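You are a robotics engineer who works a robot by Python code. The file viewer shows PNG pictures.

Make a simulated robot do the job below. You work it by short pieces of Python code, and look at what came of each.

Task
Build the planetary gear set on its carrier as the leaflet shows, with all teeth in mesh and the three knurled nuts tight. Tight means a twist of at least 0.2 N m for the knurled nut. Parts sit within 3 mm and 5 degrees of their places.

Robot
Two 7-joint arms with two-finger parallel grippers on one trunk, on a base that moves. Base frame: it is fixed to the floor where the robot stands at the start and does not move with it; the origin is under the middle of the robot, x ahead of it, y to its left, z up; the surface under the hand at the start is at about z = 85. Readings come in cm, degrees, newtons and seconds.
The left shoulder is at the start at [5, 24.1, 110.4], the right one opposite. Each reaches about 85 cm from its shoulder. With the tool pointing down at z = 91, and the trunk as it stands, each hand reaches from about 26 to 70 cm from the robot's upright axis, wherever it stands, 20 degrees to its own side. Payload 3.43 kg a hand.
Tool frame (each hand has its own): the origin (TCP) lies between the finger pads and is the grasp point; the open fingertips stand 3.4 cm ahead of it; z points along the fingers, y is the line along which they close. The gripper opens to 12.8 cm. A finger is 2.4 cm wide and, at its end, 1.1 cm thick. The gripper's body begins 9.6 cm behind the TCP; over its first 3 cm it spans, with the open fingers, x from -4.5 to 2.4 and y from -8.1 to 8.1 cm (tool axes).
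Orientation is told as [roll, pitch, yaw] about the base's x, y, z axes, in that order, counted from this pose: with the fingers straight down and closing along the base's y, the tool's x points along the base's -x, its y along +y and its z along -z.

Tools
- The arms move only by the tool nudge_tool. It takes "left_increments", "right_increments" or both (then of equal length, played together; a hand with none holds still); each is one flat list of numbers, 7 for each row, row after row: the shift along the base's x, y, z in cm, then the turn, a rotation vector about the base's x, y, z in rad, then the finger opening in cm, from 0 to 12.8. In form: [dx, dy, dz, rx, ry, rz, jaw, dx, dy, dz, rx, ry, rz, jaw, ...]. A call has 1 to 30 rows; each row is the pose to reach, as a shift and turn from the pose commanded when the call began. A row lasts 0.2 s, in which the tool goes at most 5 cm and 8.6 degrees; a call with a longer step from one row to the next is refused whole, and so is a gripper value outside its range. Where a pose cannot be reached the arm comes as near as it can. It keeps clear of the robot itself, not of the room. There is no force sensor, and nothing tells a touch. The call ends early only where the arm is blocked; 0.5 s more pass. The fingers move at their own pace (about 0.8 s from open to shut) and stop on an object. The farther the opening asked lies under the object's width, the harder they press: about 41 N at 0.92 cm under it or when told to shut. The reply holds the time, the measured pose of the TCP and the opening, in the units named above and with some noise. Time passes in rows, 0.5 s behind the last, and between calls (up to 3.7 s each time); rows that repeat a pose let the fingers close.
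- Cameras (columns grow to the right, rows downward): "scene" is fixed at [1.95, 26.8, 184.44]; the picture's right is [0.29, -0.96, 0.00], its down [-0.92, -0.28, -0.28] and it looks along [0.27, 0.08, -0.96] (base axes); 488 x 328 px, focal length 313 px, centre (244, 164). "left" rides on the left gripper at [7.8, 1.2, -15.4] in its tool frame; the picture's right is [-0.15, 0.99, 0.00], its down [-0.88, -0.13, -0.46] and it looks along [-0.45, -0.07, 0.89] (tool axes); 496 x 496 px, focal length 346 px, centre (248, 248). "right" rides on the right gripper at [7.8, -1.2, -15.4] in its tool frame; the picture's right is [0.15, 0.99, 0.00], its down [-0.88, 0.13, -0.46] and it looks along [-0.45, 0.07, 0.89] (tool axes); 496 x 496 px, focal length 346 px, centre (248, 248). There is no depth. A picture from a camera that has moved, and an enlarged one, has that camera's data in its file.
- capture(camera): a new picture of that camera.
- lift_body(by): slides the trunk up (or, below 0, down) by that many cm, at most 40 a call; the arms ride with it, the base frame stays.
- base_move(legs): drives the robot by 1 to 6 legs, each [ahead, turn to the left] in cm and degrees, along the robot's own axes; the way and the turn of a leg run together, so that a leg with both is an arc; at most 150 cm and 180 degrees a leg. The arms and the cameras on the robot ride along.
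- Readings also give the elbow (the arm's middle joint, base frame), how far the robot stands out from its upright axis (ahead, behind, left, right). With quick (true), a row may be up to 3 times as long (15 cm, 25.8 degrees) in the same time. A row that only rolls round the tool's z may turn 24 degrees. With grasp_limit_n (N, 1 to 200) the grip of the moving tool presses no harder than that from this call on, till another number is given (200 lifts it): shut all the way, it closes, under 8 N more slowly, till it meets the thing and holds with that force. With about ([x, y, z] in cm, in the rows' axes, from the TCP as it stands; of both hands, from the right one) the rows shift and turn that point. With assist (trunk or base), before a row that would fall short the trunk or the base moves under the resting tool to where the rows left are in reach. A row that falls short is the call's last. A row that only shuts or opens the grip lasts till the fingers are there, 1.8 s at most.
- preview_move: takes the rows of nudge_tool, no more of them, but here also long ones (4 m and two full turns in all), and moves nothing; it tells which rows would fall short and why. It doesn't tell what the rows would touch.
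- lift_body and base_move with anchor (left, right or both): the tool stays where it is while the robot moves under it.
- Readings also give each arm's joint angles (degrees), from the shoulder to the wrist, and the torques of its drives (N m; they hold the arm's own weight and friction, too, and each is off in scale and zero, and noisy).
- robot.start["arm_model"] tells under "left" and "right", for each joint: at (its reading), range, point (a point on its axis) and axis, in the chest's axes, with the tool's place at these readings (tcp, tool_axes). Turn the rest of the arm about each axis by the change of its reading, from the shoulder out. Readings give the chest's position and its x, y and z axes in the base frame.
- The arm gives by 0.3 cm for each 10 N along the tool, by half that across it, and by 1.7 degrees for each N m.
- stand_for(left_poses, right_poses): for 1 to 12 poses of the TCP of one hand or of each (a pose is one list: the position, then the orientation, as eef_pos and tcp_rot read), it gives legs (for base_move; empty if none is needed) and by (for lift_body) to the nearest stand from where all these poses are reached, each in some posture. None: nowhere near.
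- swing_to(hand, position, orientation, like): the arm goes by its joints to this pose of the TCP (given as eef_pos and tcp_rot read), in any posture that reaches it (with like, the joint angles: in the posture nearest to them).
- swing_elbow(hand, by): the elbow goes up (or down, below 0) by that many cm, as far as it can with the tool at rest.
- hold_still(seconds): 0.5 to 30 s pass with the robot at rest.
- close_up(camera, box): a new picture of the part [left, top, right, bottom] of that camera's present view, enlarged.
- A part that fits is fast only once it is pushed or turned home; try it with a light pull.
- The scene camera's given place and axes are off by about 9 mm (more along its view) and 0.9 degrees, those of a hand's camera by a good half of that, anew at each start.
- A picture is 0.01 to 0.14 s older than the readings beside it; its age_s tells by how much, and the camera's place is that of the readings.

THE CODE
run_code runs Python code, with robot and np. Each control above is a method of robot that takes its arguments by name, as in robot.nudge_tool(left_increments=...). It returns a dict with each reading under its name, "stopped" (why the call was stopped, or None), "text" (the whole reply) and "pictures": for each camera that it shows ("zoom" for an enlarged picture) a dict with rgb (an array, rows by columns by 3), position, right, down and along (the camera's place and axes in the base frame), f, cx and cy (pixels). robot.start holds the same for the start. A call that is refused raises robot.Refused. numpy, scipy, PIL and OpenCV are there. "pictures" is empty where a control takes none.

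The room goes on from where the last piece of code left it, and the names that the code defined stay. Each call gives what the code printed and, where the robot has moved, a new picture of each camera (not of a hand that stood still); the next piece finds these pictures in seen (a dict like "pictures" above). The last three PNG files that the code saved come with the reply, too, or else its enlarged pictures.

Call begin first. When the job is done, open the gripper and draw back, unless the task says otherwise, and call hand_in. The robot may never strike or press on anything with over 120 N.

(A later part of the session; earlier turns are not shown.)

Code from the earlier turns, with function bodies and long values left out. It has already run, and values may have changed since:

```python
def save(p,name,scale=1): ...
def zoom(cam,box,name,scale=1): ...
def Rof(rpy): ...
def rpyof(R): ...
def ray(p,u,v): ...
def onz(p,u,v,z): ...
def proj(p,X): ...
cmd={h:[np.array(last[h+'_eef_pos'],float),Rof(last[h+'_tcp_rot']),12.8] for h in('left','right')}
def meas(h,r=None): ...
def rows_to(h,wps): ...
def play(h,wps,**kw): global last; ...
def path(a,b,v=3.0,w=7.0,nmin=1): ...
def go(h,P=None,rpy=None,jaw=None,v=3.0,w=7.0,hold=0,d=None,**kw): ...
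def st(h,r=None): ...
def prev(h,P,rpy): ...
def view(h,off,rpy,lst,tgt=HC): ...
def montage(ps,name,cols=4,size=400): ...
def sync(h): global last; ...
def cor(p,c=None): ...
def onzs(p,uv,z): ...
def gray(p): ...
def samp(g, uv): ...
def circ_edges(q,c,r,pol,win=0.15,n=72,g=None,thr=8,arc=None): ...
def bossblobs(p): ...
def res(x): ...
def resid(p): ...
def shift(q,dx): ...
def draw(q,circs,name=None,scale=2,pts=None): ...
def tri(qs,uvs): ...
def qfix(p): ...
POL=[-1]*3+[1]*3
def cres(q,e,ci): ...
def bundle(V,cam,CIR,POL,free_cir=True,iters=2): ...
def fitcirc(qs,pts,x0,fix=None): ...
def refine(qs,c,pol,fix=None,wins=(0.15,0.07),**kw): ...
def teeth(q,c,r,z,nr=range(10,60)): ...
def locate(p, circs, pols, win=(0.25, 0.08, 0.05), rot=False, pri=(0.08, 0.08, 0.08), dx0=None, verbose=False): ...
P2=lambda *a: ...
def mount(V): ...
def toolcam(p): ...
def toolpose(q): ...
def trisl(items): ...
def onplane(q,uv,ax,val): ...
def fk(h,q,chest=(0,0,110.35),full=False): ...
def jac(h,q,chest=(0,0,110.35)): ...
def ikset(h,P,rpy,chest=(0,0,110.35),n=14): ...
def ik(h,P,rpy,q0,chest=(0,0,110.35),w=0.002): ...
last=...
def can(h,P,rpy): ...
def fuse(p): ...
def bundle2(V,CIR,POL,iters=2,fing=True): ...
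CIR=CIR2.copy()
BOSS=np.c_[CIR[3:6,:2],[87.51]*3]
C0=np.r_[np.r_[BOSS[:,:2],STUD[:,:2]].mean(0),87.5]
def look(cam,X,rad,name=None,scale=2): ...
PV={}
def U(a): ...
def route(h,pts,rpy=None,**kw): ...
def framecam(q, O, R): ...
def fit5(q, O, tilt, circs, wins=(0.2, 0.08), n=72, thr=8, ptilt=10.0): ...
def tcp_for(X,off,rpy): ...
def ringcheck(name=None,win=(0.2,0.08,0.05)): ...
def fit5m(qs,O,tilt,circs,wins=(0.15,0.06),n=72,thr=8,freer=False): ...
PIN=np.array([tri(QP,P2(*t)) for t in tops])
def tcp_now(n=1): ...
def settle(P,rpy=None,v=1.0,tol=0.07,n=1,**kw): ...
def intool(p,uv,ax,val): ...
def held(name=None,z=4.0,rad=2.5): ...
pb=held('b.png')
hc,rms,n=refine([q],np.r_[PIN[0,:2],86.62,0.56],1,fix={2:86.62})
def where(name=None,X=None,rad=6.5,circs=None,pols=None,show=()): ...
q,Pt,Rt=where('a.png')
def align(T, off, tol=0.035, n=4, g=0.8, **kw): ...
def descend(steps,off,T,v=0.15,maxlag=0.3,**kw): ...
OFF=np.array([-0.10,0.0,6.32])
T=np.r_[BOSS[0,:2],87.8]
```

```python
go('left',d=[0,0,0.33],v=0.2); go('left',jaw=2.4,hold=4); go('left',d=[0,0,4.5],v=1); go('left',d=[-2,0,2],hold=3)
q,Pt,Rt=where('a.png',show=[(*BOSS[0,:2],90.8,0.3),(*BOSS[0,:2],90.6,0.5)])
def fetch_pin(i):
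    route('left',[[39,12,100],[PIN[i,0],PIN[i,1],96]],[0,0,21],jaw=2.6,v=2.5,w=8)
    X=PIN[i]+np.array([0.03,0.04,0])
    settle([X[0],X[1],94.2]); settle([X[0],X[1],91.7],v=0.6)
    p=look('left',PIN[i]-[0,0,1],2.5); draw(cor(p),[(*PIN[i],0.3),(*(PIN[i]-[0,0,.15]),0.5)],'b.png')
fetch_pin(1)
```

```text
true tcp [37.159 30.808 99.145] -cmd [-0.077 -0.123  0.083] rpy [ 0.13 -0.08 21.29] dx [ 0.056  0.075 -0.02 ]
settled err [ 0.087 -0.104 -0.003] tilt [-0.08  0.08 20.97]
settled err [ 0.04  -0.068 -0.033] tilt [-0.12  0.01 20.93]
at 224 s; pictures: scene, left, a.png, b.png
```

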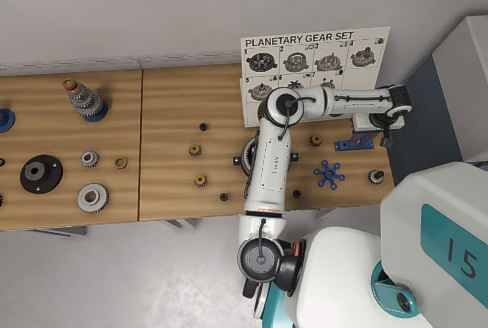

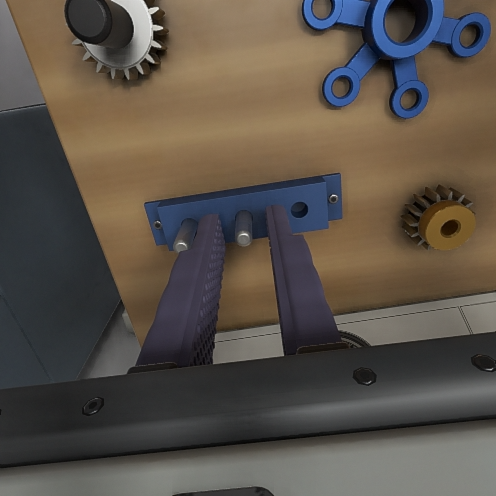

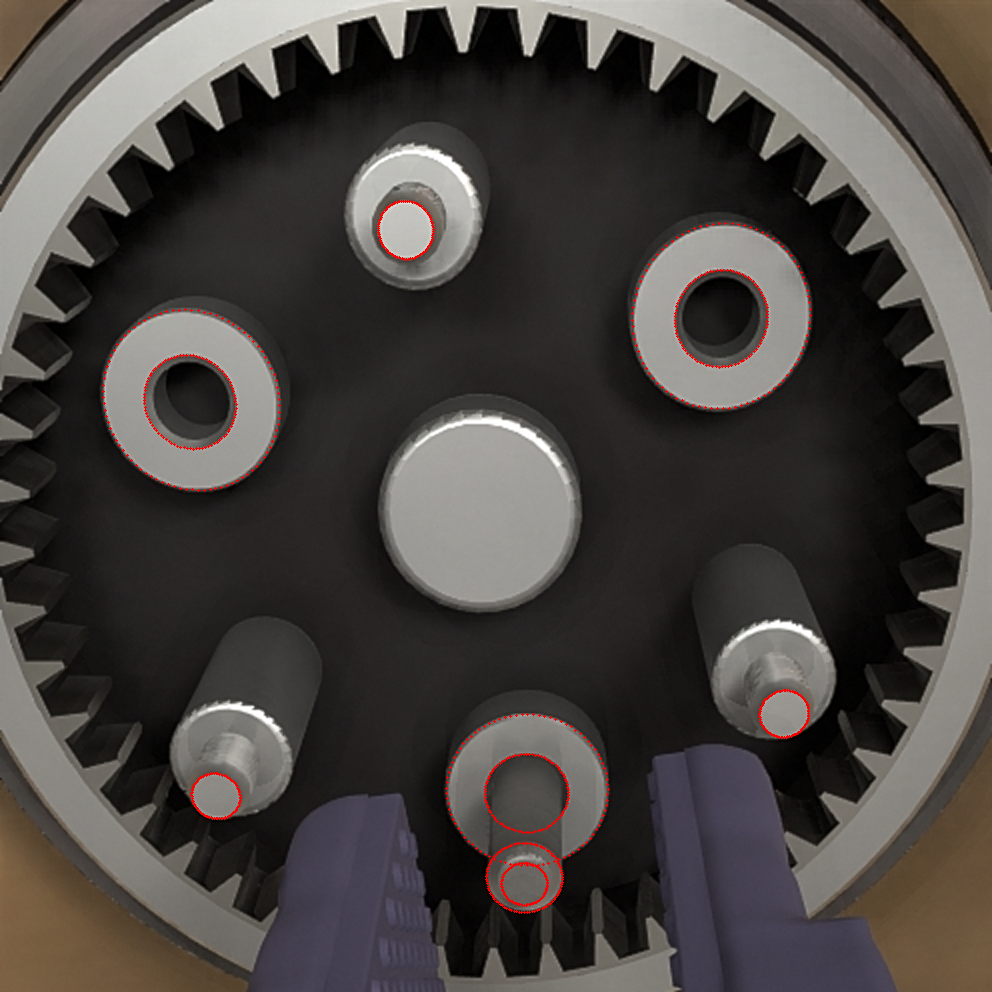

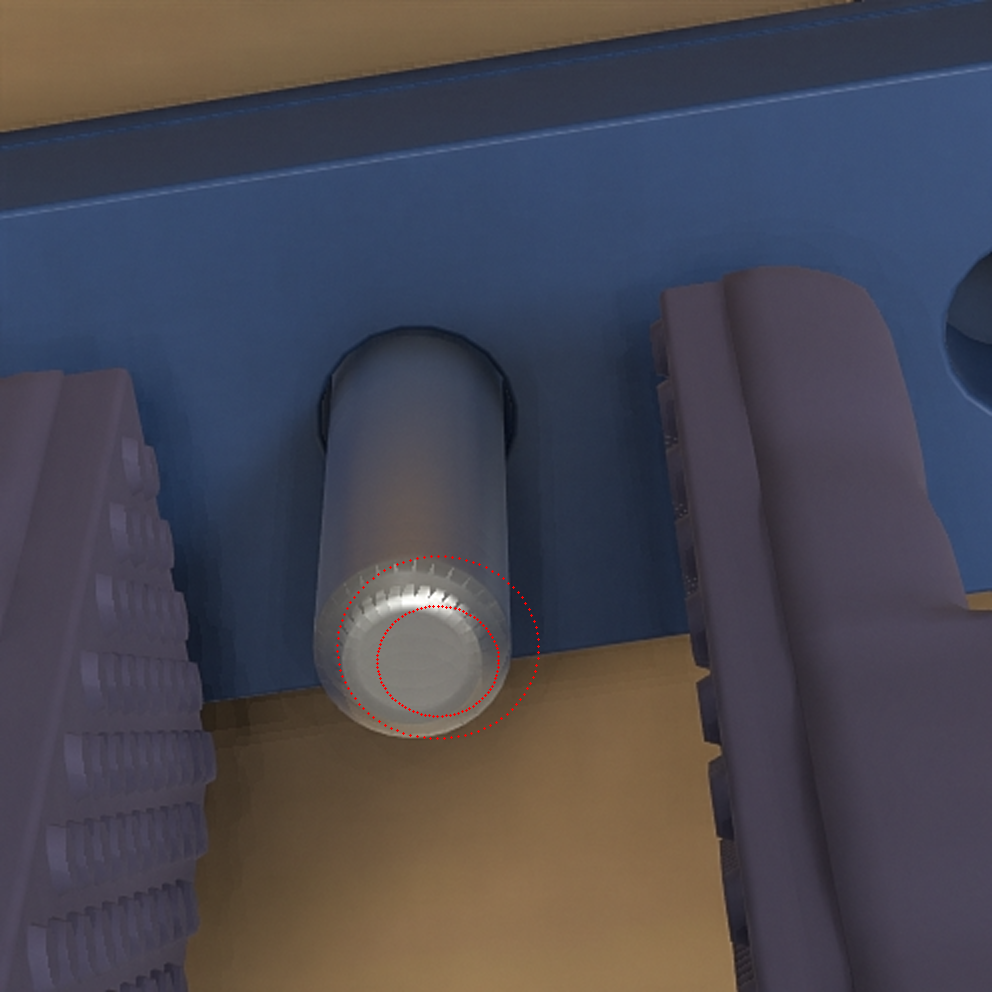

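```python
p=look('left',PIN[1]-[0,0,1],2.5); o=intool(p,(412,660),2,1.85); print(o)
go('left',d=cmd['left'][1]@np.r_[0,o[1]*0.8,0],hold=3)
go('left',jaw=0,hold=5); st('left')
go('left',d=[0,0,2],v=0.4); go('left',d=[0,0,3],v=1,hold=2)
route('left',[[38,12,99],[BOSS[2,0],BOSS[2,1],99]],[0,0,21.3],v=2.5); go('left',[BOSS[2,0],BOSS[2,1],96.5],[0,0,-38.7],v=1,hold=3); st('left')
pb=held('b.png'); q,Pt,Rt=where('a.png')
```

```text
[ 0.064 -0.074  1.85 ]
left t 226.3 pos [49.25  2.7  91.54] rot [-0.1, 0.0, 21.0] err [ 0.056  0.078 -0.16 ] [-0.09 -0.04  0.  ] w 0.85 q [99.8, 12.3, -105.7, 80.6, 102.0, -78.4, 86.7]
left t 235.1 pos [32.29 32.08 96.45] rot [-0.1, 0.3, -38.6] err [-0.002 -0.017 -0.05 ] [0.11 0.3  0.1 ] w 0.85 q [114.8, 79.5, -107.1, 131.4, 98.2, -92.7, 12.8]
true tcp [32.251 32.044 96.581] -cmd [-0.041 -0.053  0.081] rpy [ -0.1    0.23 -38.62] dx [ 0.013 -0.013  0.035]
at 235 s; pictures: scene, left, b.png, a.png
```

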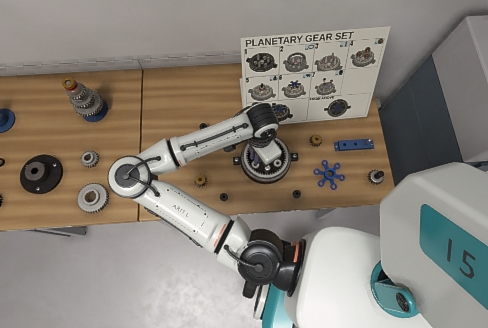

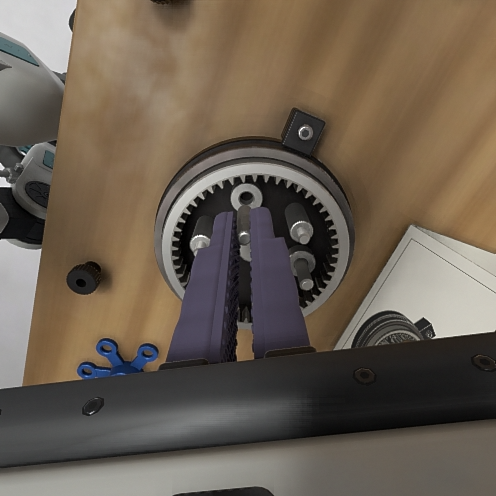

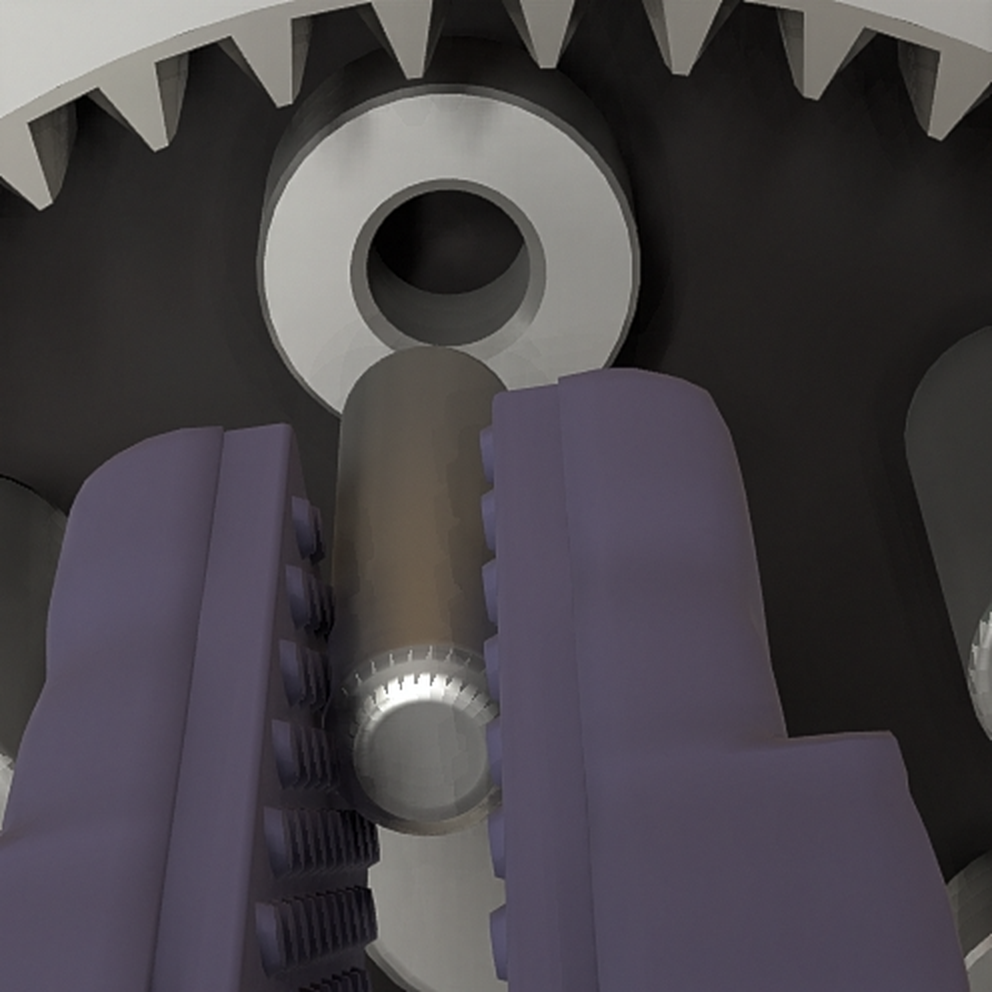

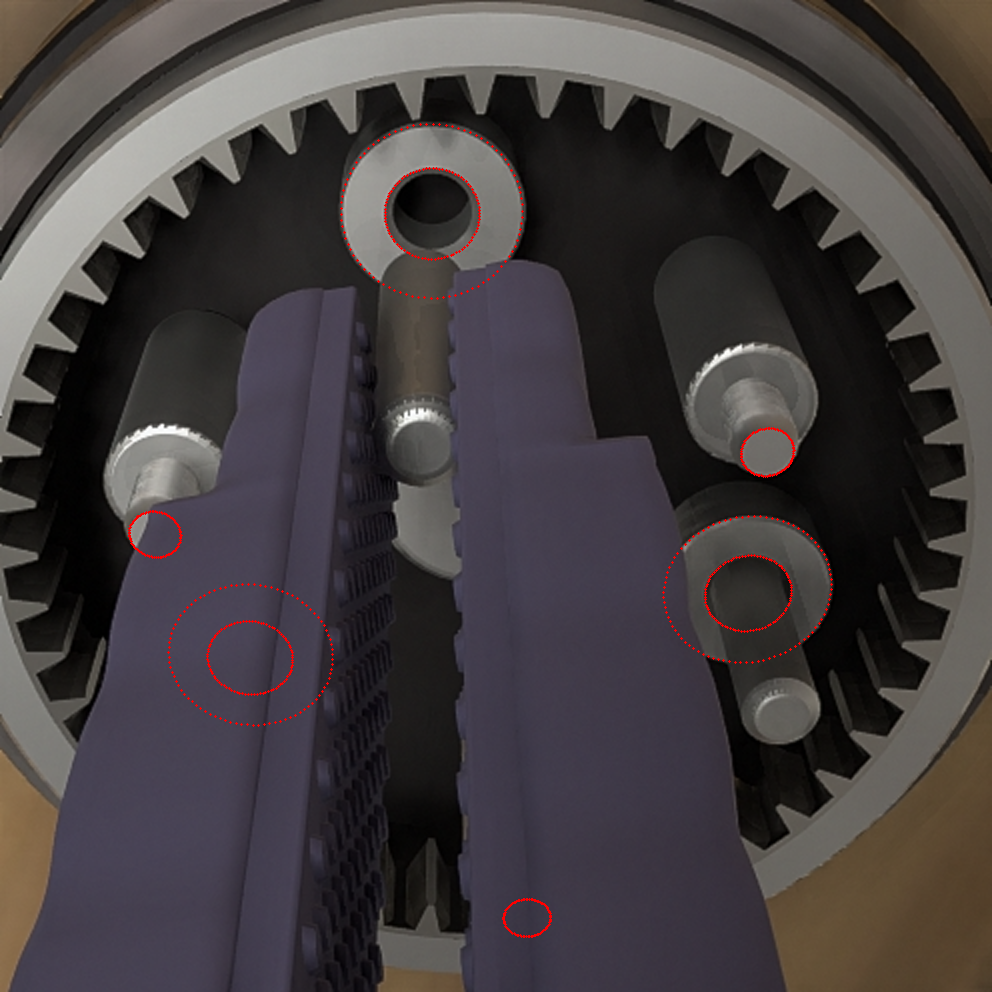

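```python
t_=intool(pb,(422,757),2,1.80); b_=intool(pb,(433,346),2,6.05); print(t_,b_)
OFF=np.array([b_[0]-0.5,0.0,6.25]); T=np.r_[BOSS[2,:2],87.8]
go('left',T-cmd['left'][1]@OFF+[0.03,0.03,-0.05],v=0.6,hold=3)
align(T,OFF,n=3,g=0.6); held('a.png',z=5)
descend([0.5,0.4,0.35,0.2,0.15,0.15,0.15],OFF,T,maxlag=0.25); held('b.png',z=5)
```

```text
[ 0.095 -0.027  1.8  ] [0.577 0.086 6.05 ]
true tcp [32.336 32.045 94.117] -cmd [-0.045 -0.034  0.117] rpy [ -0.12   0.23 -38.6 ] dx [ 0.039 -0.015 -0.   ]
   err [ 0.044 -0.002 -0.067]
true tcp [32.435 32.076 94.098] -cmd [ 0.027 -0.001  0.138] rpy [ -0.12   0.25 -38.55] dx [-0.017  0.015  0.027]
   err [-0.053 -0.034 -0.049]
true tcp [32.333 32.049 94.09 ] -cmd [-0.043 -0.008  0.159] rpy [ -0.12   0.23 -38.56] dx [-0.018  0.001  0.04 ]
   err [ 0.046 -0.006 -0.04 ]
true tcp [32.372 31.96  93.953] -cmd [-0.031 -0.093  0.046] rpy [ -0.14   0.23 -38.51] dx [ 0.016 -0.027  0.003]
   err [0.008 0.085 0.097]
true tcp [32.373 31.96  93.953] -cmd [-0.031 -0.094  0.046] rpy [ -0.14   0.23 -38.51] dx [ 0.016 -0.027  0.003]
true tcp [32.382 32.009 93.629] -cmd [-0.022 -0.044  0.222] rpy [ -0.     0.28 -38.57] dx [-0.025 -0.006 -0.025]
   point [ 0.006 -0.02  87.379] lag 0.176 tq [5.34, -2.47, 4.5, -0.8, 0.18, 0.2, -0.03] w 0.85
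true tcp [32.358 32.053 93.084] -cmd [-0.046 -0.     0.078] rpy [ -0.11   0.22 -38.54] dx [-0.034 -0.046  0.008]
   point [-0.021  0.01  86.834] lag 0.031 tq [6.23, -2.24, 4.78, -0.71, 0.03, -0.08, -0.01] w 0.85
true tcp [32.374 32.018 92.773] -cmd [-0.03  -0.035  0.117] rpy [  0.14   0.43 -38.5 ] dx [ 0.109  0.013 -0.037]
   point [-0.006  0.01  86.524] lag 0.070 tq [5.7, -3.7, 4.69, -0.32, 0.12, 0.71, 0.01] w 0.85
true tcp [32.369 32.041 92.634] -cmd [-0.035 -0.013  0.177] rpy [ -0.     0.27 -38.59] dx [-0.084  0.007 -0.04 ]
   point [-0.006  0.01  86.384] lag 0.131 tq [5.65, -2.58, 4.23, -0.54, 0.13, 0.14, -0.02] w 0.85
true tcp [32.365 32.036 92.629] -cmd [-0.039 -0.018  0.323] rpy [  0.06   0.26 -38.57] dx [-0.083  0.009 -0.046]
   point [-0.005  0.009 86.379] lag 0.276 tq [4.34, -3.01, 3.21, -0.51, 0.0, 0.3, -0.06] w 0.85
at 244 s; pictures: scene, left, a.png, b.png
```

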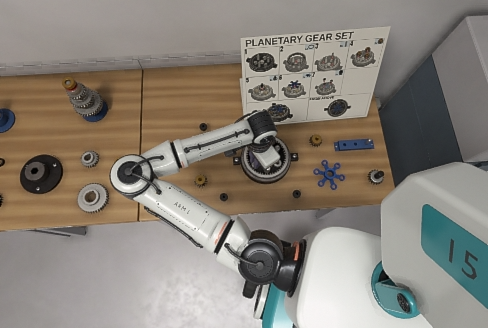

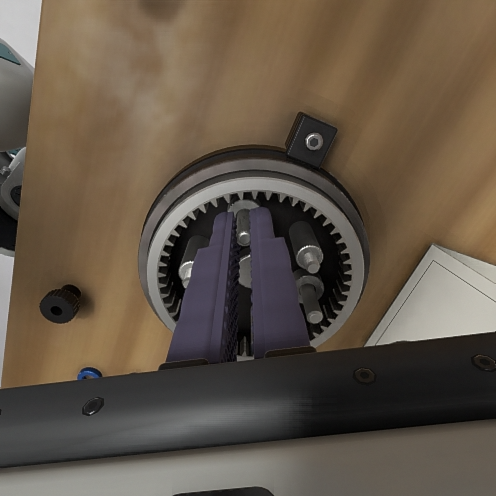

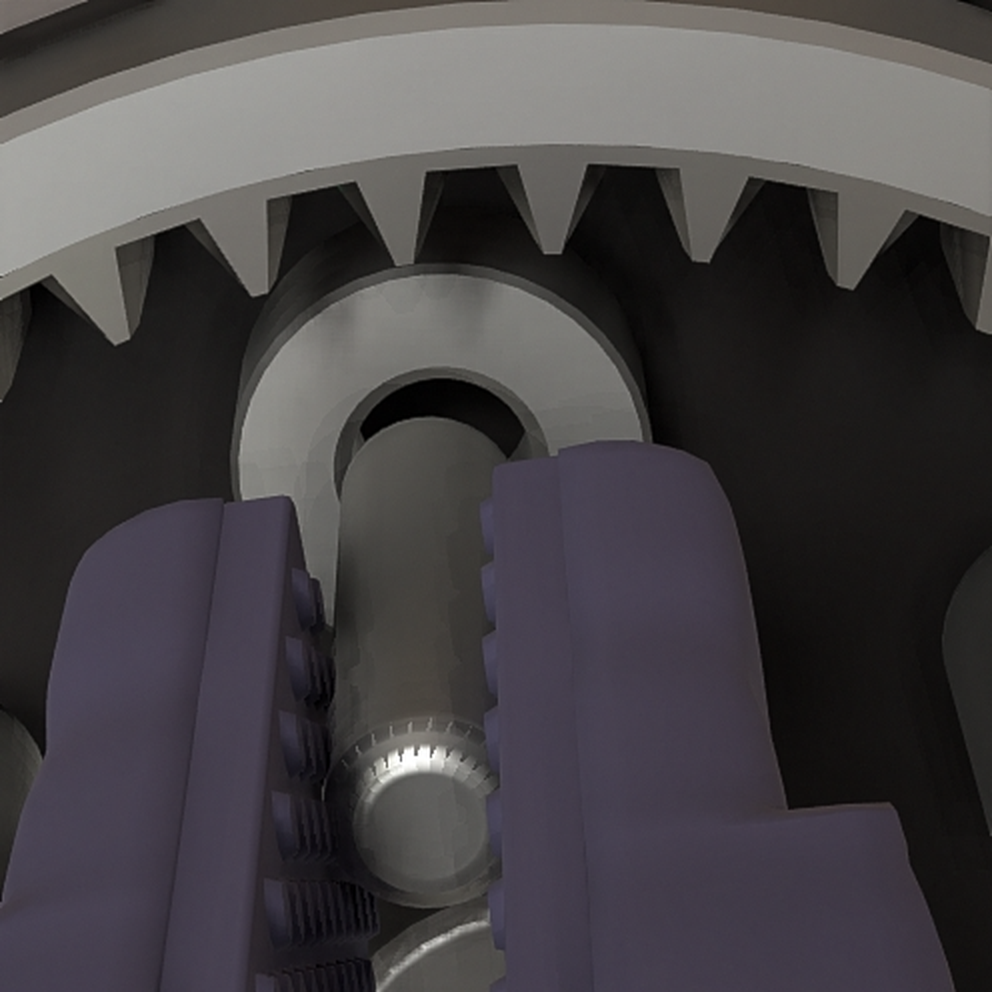

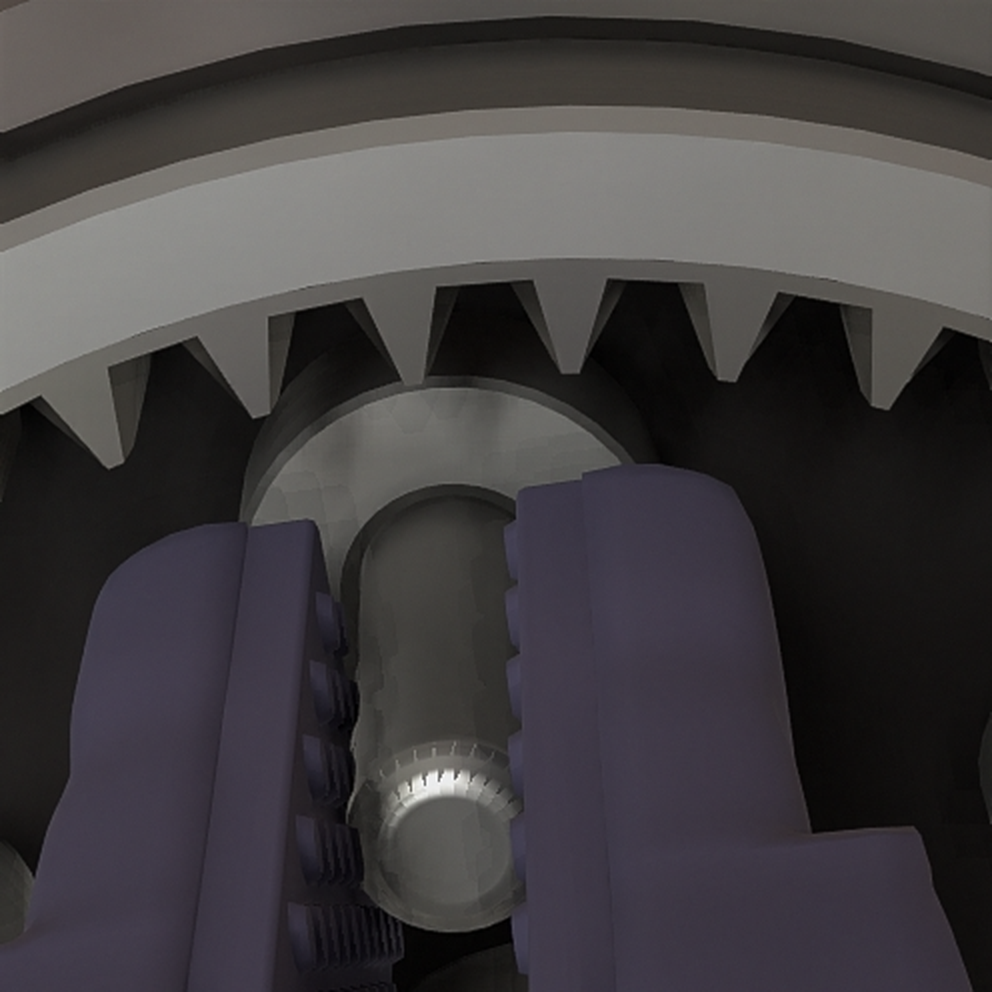

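```python
go('left',d=[0,0,0.25],v=0.2); go('left',jaw=2.4,hold=4); go('left',d=[0,0,5],v=1); go('left',d=[1,-1,2])
def fetch_pin(i):
    route('left',[[39,12,100],[PIN[i,0],PIN[i,1],96]],[0,0,21],jaw=2.6,v=2.5,w=8)
    X=PIN[i]
    settle([X[0],X[1],94.2]); settle([X[0],X[1],91.7],v=0.6)
    p=look('left',PIN[i]-[0,0,1],2.5); draw(cor(p),[(*PIN[i],0.3),(*(PIN[i]-[0,0,.15]),0.5)],'b.png'); return p
p=fetch_pin(2); print(toolpose(cor(p))[1].T@(PIN[2]-toolpose(cor(p))[0]))
```

```text
settled err [-0.009 -0.015  0.056] tilt [ 0.05  0.04 20.91]
settled err [-0.027 -0.059 -0.023] tilt [ 0.03  0.12 20.93]
[-0.05   0.044  1.801]
at 257 s; pictures: scene, left, b.png
```

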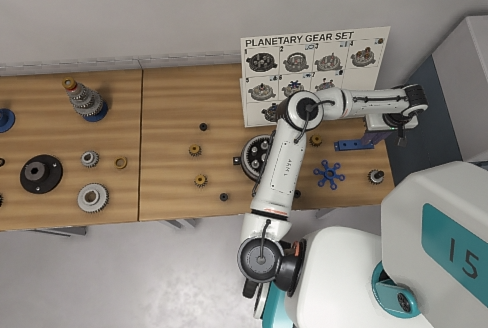

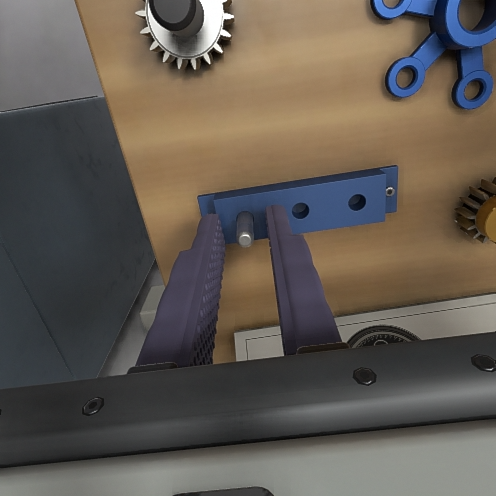

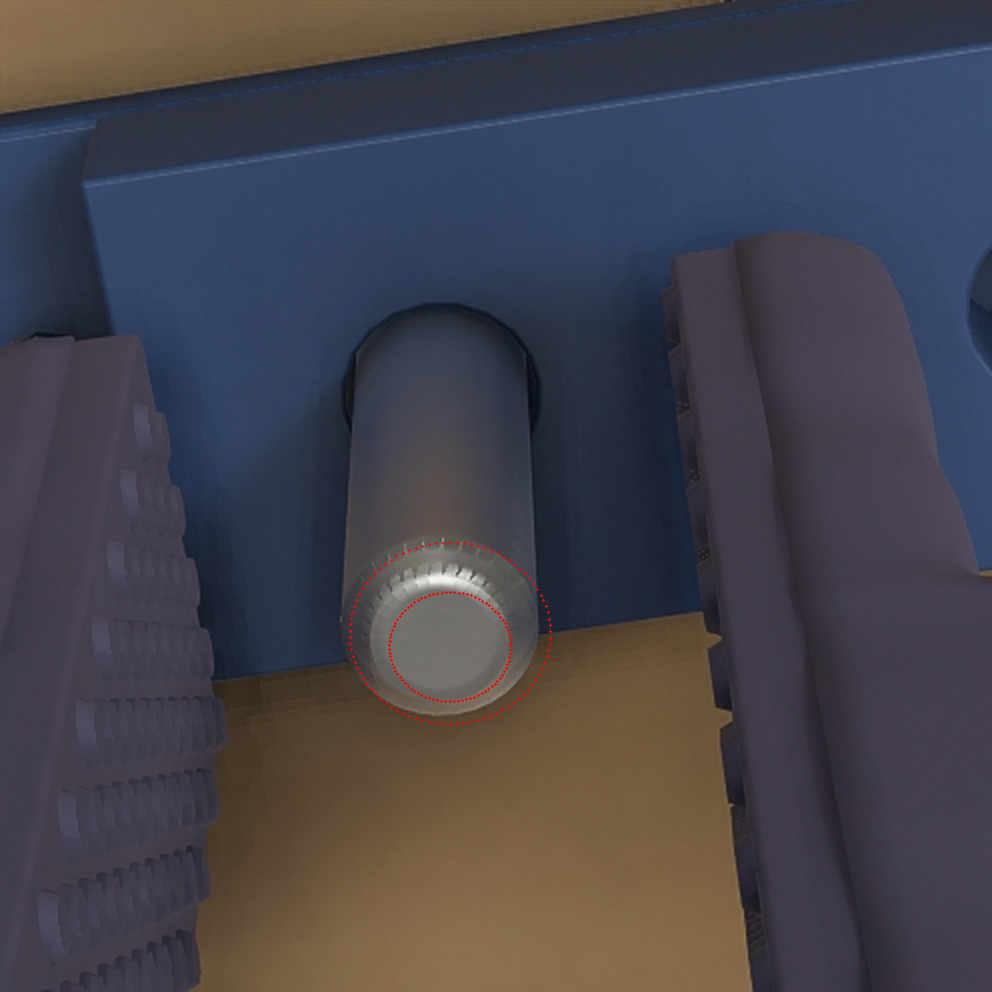

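```python
go('left',jaw=0,hold=5); st('left')
go('left',d=[0,0,2],v=0.4); go('left',d=[0,0,3],v=1,hold=2)
route('left',[[38,12,99]],[0,0,-20],v=2.5); route('left',[[BOSS[1,0],BOSS[1,1],99.5]],[0,0,-98.7],v=2.5); go('left',[BOSS[1,0],BOSS[1,1],96.5],v=1,hold=3); st('left')
pb=held('b.png'); q,Pt,Rt=where('a.png')
```

```text
left t 258.4 pos [50.45 -0.7  91.69] rot [0.0, 0.1, 20.9] err [ 0.079  0.089 -0.048] [-0.04  0.09 -0.1 ] w 0.82 q [100.0, 4.7, -107.4, 71.6, 105.1, -77.8, 84.6]
left t 267.3 pos [35.12 25.48 96.55] rot [0.0, 0.1, -98.6] err [0.242 0.03  0.05 ] [ 0.1  -0.02  0.1 ] w 0.82 q [107.6, 64.4, -100.9, 128.0, 99.0, -89.3, -35.7]
true tcp [34.988 25.357 96.522] -cmd [ 0.109 -0.093  0.022] rpy [ -0.02   0.04 -98.61] dx [-0.074 -0.054 -0.051]
at 267 s; pictures: scene, left, b.png, a.png
```

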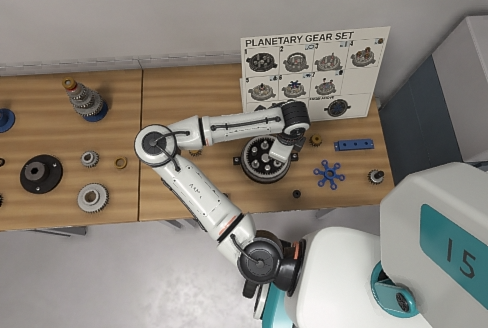

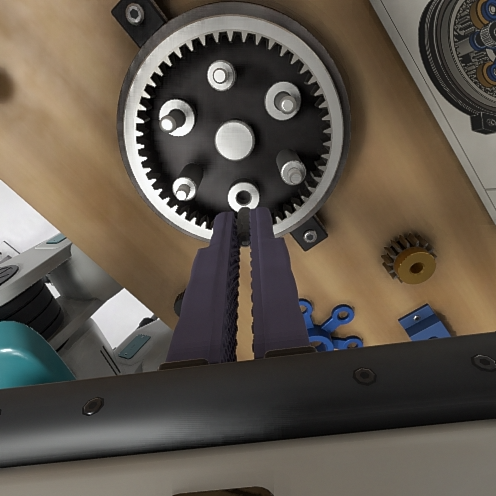

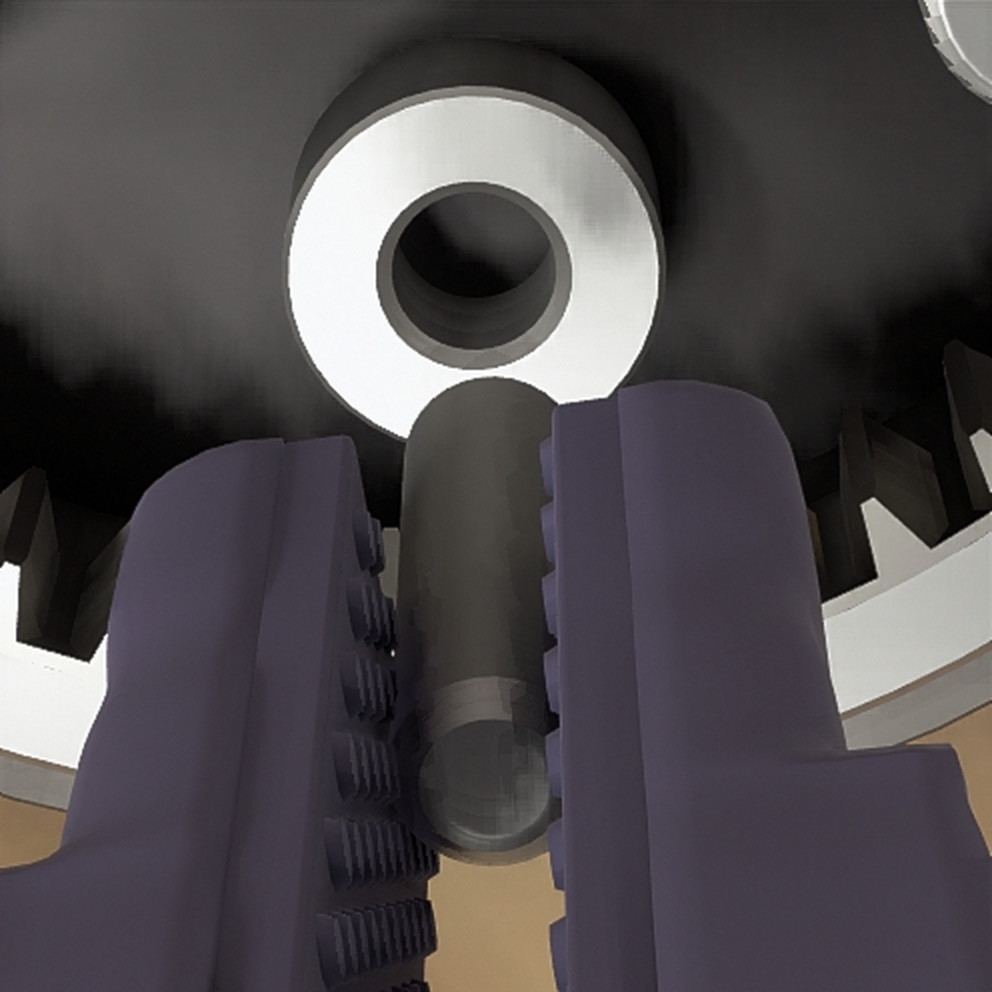

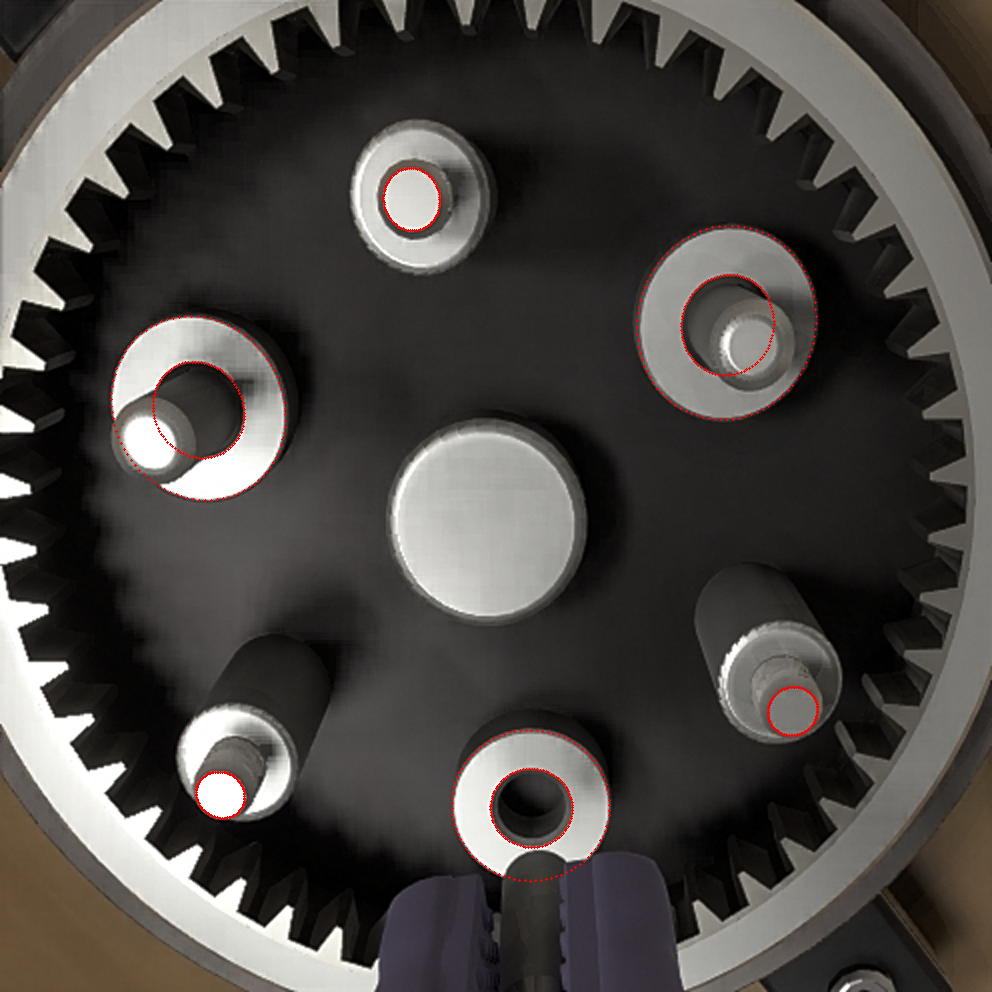

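```python
t_=intool(pb,(484,787),2,1.82); b_=intool(pb,(496,377),2,6.07); print(t_,b_)
OFF=np.array([b_[0]-0.5,0.0,6.27]); T=np.r_[BOSS[1,:2],87.8]
go('left',T-cmd['left'][1]@OFF+[-0.03,0.03,-0.05],v=0.6,hold=3)
align(T,OFF,n=3,g=0.5,tol=0.05)
descend([0.5,0.4,0.35,0.2,0.15,0.15,0.15],OFF,T,maxlag=0.28); held('b.png',z=5)
```

```text
[-0.009 -0.032  1.82 ] [0.456 0.087 6.07 ]
true tcp [34.794 25.466 94.045] -cmd [-0.061 -0.057  0.025] rpy [ -0.07   0.02 -98.62] dx [ 0.043  0.035 -0.023]
   err [0.098 0.024 0.025]
true tcp [34.812 25.463 94.066] -cmd [-0.092 -0.072  0.033] rpy [ -0.03   0.02 -98.61] dx [ 0.041  0.038 -0.021]
   err [0.076 0.028 0.004]
true tcp [34.81  25.462 94.064] -cmd [-0.132 -0.087  0.029] rpy [ -0.03   0.02 -98.62] dx [ 0.041  0.042 -0.013]
   err [0.078 0.028 0.006]
true tcp [34.901 25.492 94.048] -cmd [-0.08  -0.071  0.01 ] rpy [ -0.01   0.01 -98.6 ] dx [0.07  0.055 0.05 ]
   err [-0.015  0.     0.022]
true tcp [34.901 25.492 94.048] -cmd [-0.079 -0.072  0.01 ] rpy [ -0.01   0.01 -98.6 ] dx [0.07  0.055 0.05 ]
true tcp [34.902 25.57  93.615] -cmd [-0.078  0.007  0.077] rpy [  0.02  -0.03 -98.61] dx [-0.05   0.134  0.008]
   point [ 0.019  0.074 87.345] lag 0.067 tq [7.79, -1.4, 4.59, -0.98, -0.09, -0.13, 0.05] w 0.82
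true tcp [34.924 25.551 93.163] -cmd [-0.057 -0.013  0.025] rpy [ -0.01   0.   -98.62] dx [0.069 0.021 0.039]
   point [ 0.038  0.057 86.893] lag 0.015 tq [7.99, -1.74, 4.87, -0.75, -0.06, -0.08, 0.0] w 0.82
true tcp [34.916 25.519 92.91 ] -cmd [-0.065 -0.044  0.122] rpy [ -0.09   0.1  -98.62] dx [-0.037 -0.032 -0.028]
   point [ 0.023  0.038 86.64 ] lag 0.112 tq [7.86, -0.95, 4.93, -0.63, -0.12, 0.09, -0.07] w 0.82
true tcp [34.903 25.526 92.729] -cmd [-0.078 -0.037  0.141] rpy [  0.04   0.03 -98.62] dx [0.049 0.086 0.052]
   point [ 0.022  0.036 86.459] lag 0.130 tq [6.97, -1.1, 4.33, -0.47, -0.02, 0.03, -0.03] w 0.82
true tcp [34.9   25.524 92.727] -cmd [-0.081 -0.039  0.29 ] rpy [  0.05   0.05 -98.61] dx [0.045 0.081 0.053]
   point [ 0.022  0.035 86.457] lag 0.279 tq [6.58, -1.48, 3.66, -0.86, 0.04, 0.03, -0.01] w 0.82
true tcp [34.901 25.517 92.725] -cmd [-0.08  -0.046  0.437] rpy [  0.06   0.1  -98.62] dx [0.028 0.08  0.058]
   point [ 0.024  0.034 86.455] lag 0.427 tq [5.39, -2.04, 2.6, -1.06, -0.34, 0.34, -0.03] w 0.82
at 277 s; pictures: scene, left, b.png
```

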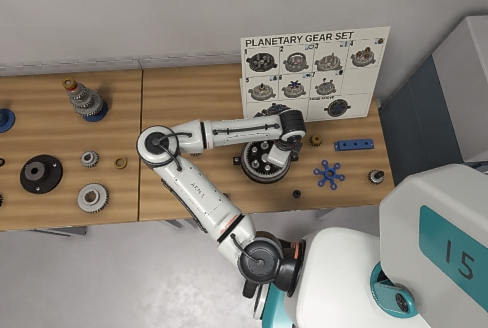

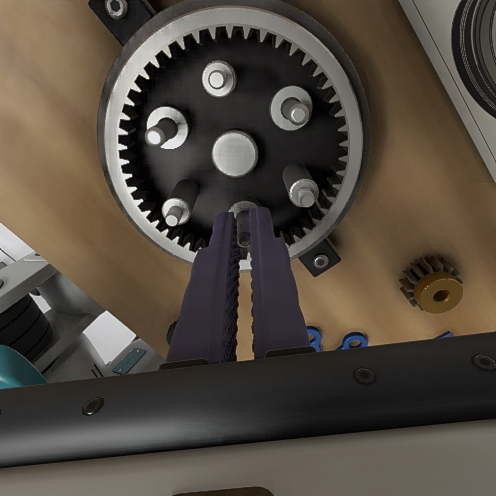

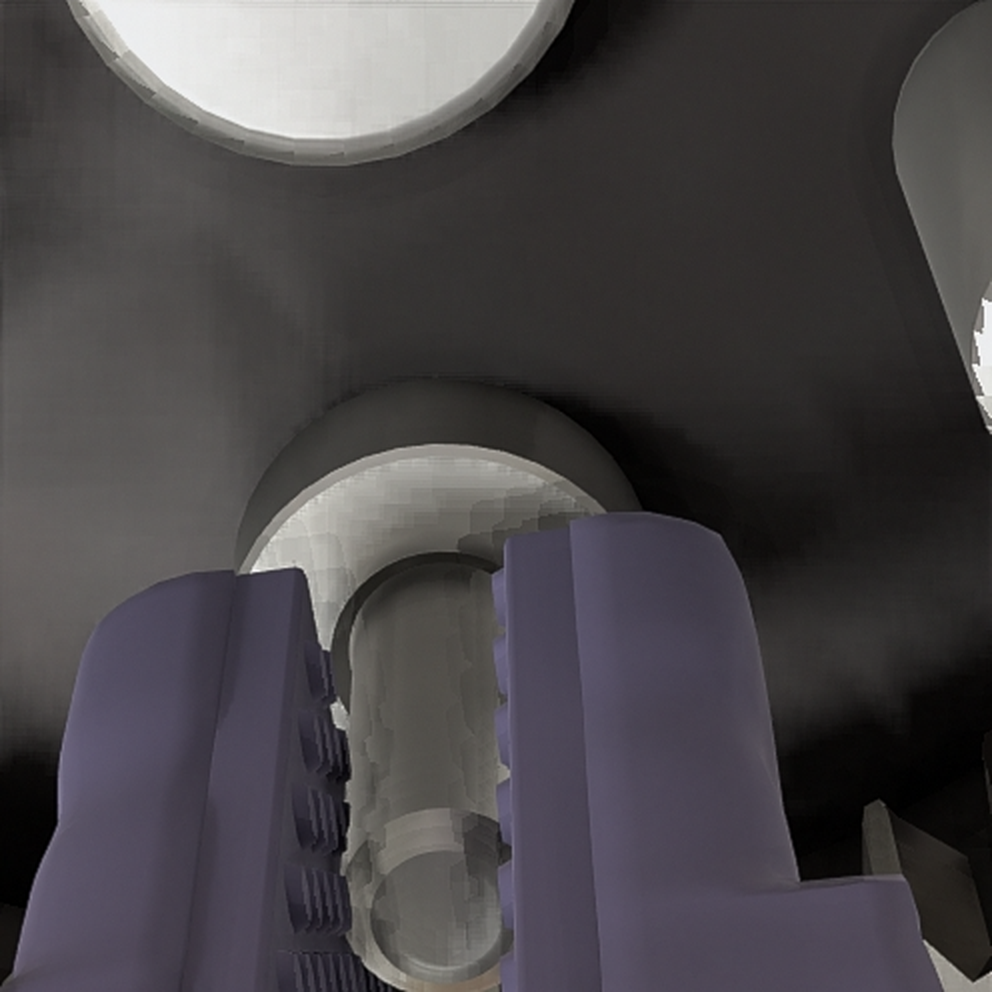

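```python
go('left',d=[0,0,0.38],v=0.2); go('left',jaw=2.4,hold=4); go('left',d=[0,0,5],v=1); go('left',jaw=12.8,d=[0,2,1])
QS=[]
for i,(off,rpy) in enumerate([([0,2,98],[0,0,-98]),([-3,-1,98],[0,-8,21]),([0,-2,98],[0,0,100])]):
    go('left',np.r_[C0[:2],0]+off,rpy,w=8,hold=3); p=look('left',C0+[0,0,1.5],7.2); q=locate(p,CIR,POL,verbose=True); QS.append(q)
    draw(q,[(*b[:2],90.8,0.3) for b in BOSS],'abc'[i]+'.png'); print(teeth(q,np.r_[35.55,29.6],5.95,89.05,[48]))
for b in BOSS: print(refine(QS,np.r_[b[:2],90.62,0.5],0,wins=(0.08,0.05),n=36),b)
```

```text
locate [-0.04  -0.045  0.071] [ 0.045  0.032 -0.002] [32, 31, 31, 30, 27, 28, 36, 36, 36] 0.56
(48, np.float64(6.209582846020205), np.float64(26.837550594640255))
locate [0.023 0.023 0.097] [ 0.009 -0.011  0.029] [31, 31, 31, 26, 25, 25, 36, 36, 34] 0.53
(48, np.float64(6.052275607028949), np.float64(16.173751522665295))
locate [-0.083  0.     0.054] [-0.04   0.015 -0.031] [31, 36, 31, 26, 28, 27, 36, 36, 36] 0.52
(48, np.float64(6.074503124621616), np.float64(24.488396902590853))
(array([39.331, 31.01 , 90.581,  0.503]), np.float64(0.010008049608070184), [36, 36, 36]) [39.343 31.013 87.51 ]
(array([34.894, 25.444, 90.584,  0.501]), np.float64(0.013719155612352105), [36, 36, 36]) [34.878 25.45  87.51 ]
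(array([32.304, 32.081, 90.594,  0.504]), np.float64(0.010884505148618164), [28, 36, 36]) [32.292 32.097 87.51 ]
at 289 s; pictures: scene, left, a.png, b.png, c.png
```

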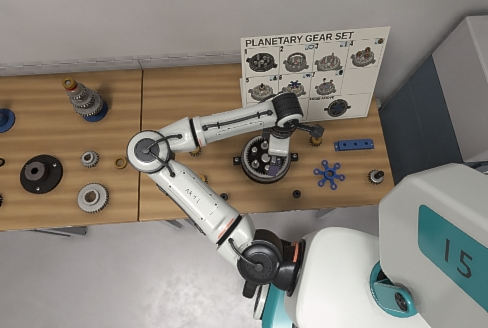

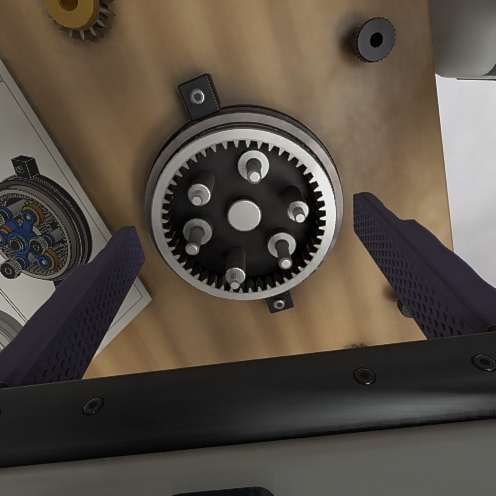

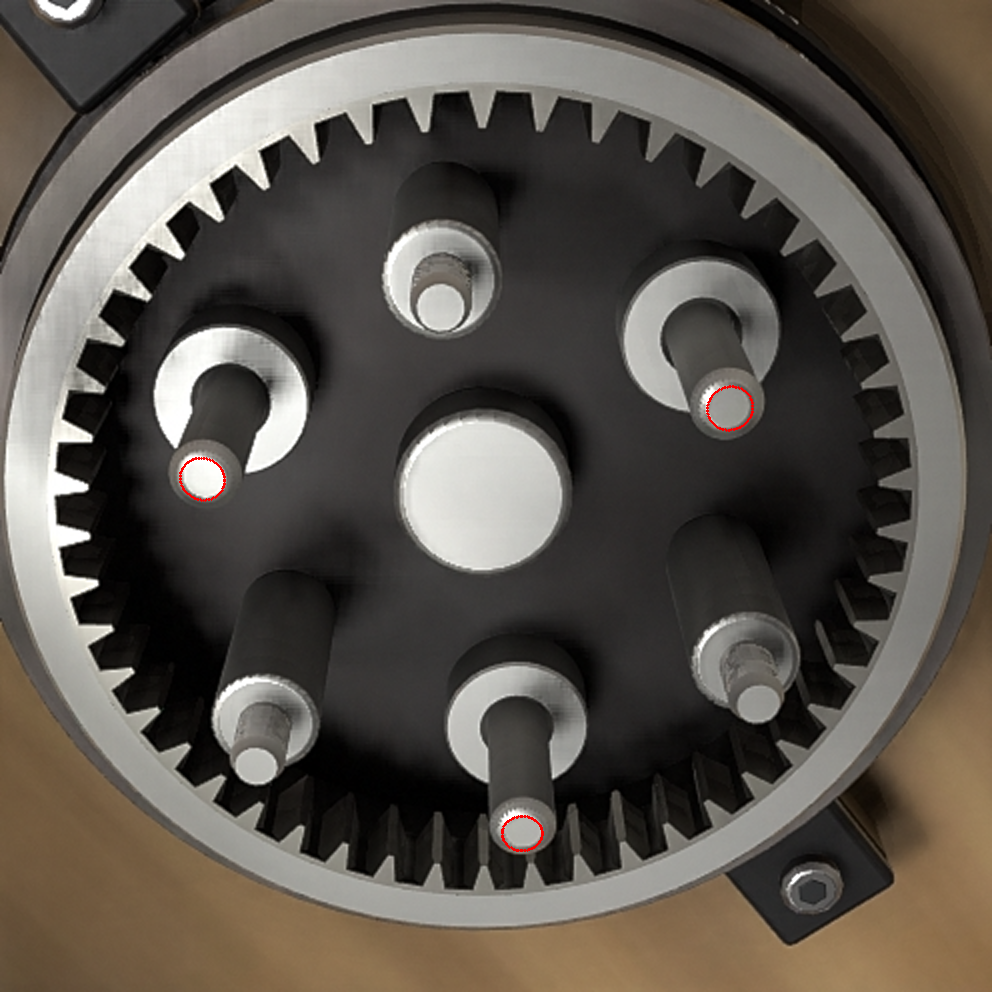

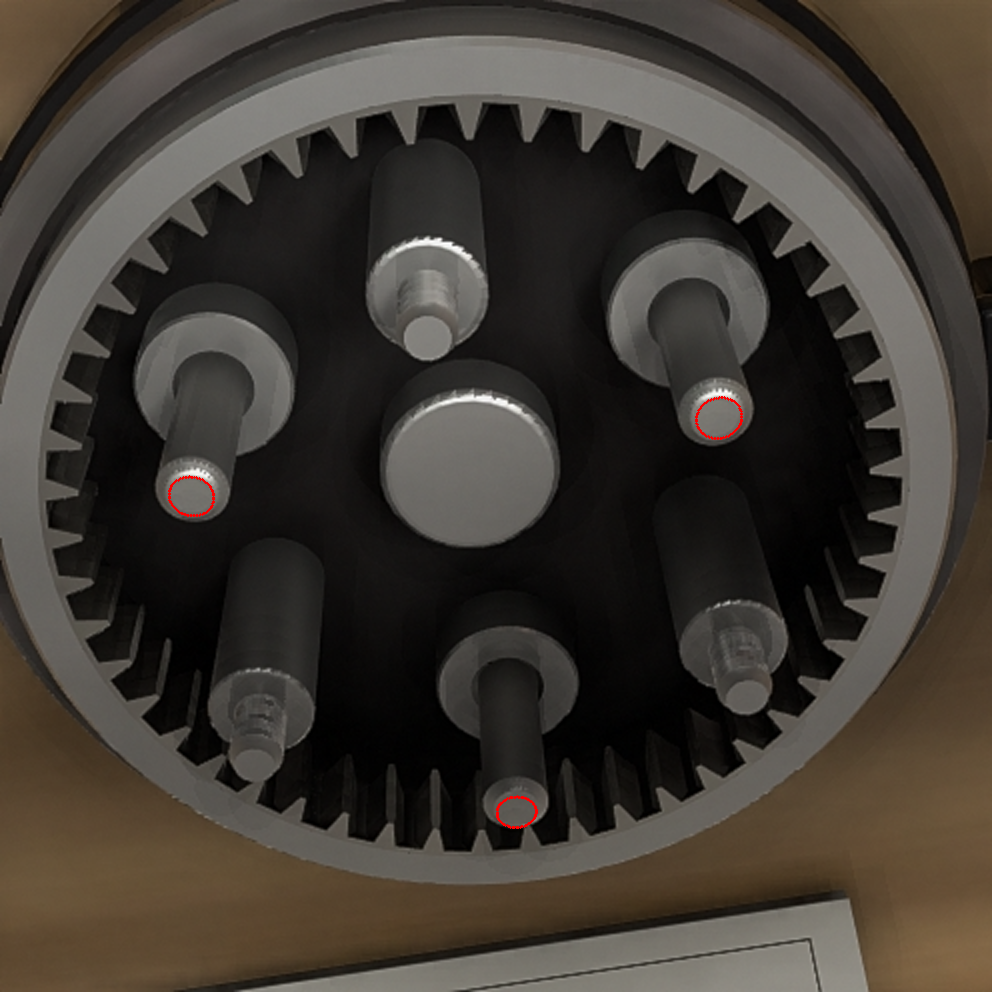

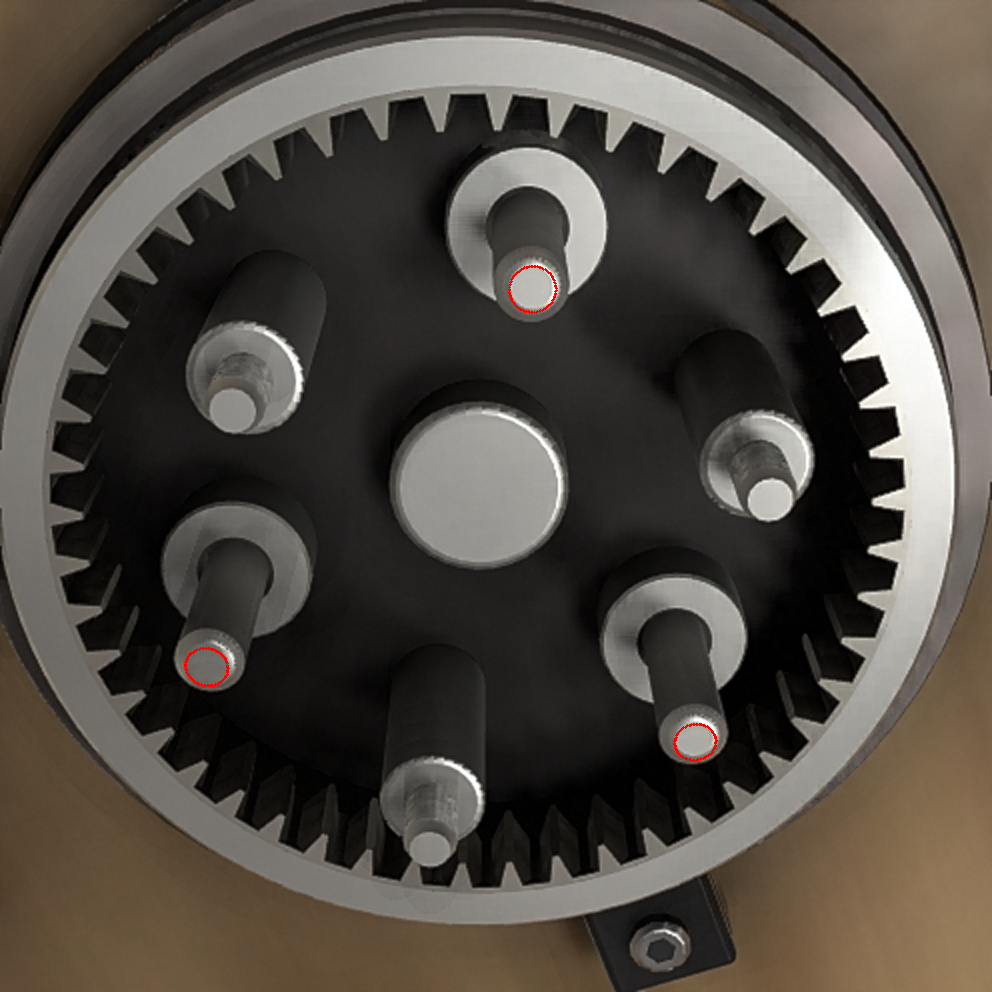

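```python
PINT=[np.r_[b[:2],90.585,0.5] for b in BOSS]
route('left',[[38,20,100]],[0,0,21],w=8)
X=np.array([45.7,16,86.5])
route('left',[[41,14,97]],[0,-10,21],hold=3,jaw=7); PV['pl3']=[look('left',X,3,'a.png')]
route('left',[[45,16.5,96]],[0,0,-69],hold=3,w=8); PV['pl3'].append(look('left',X,3,'b.png'))
```

```text
at 296 s; pictures: scene, left, a.png, b.png
```

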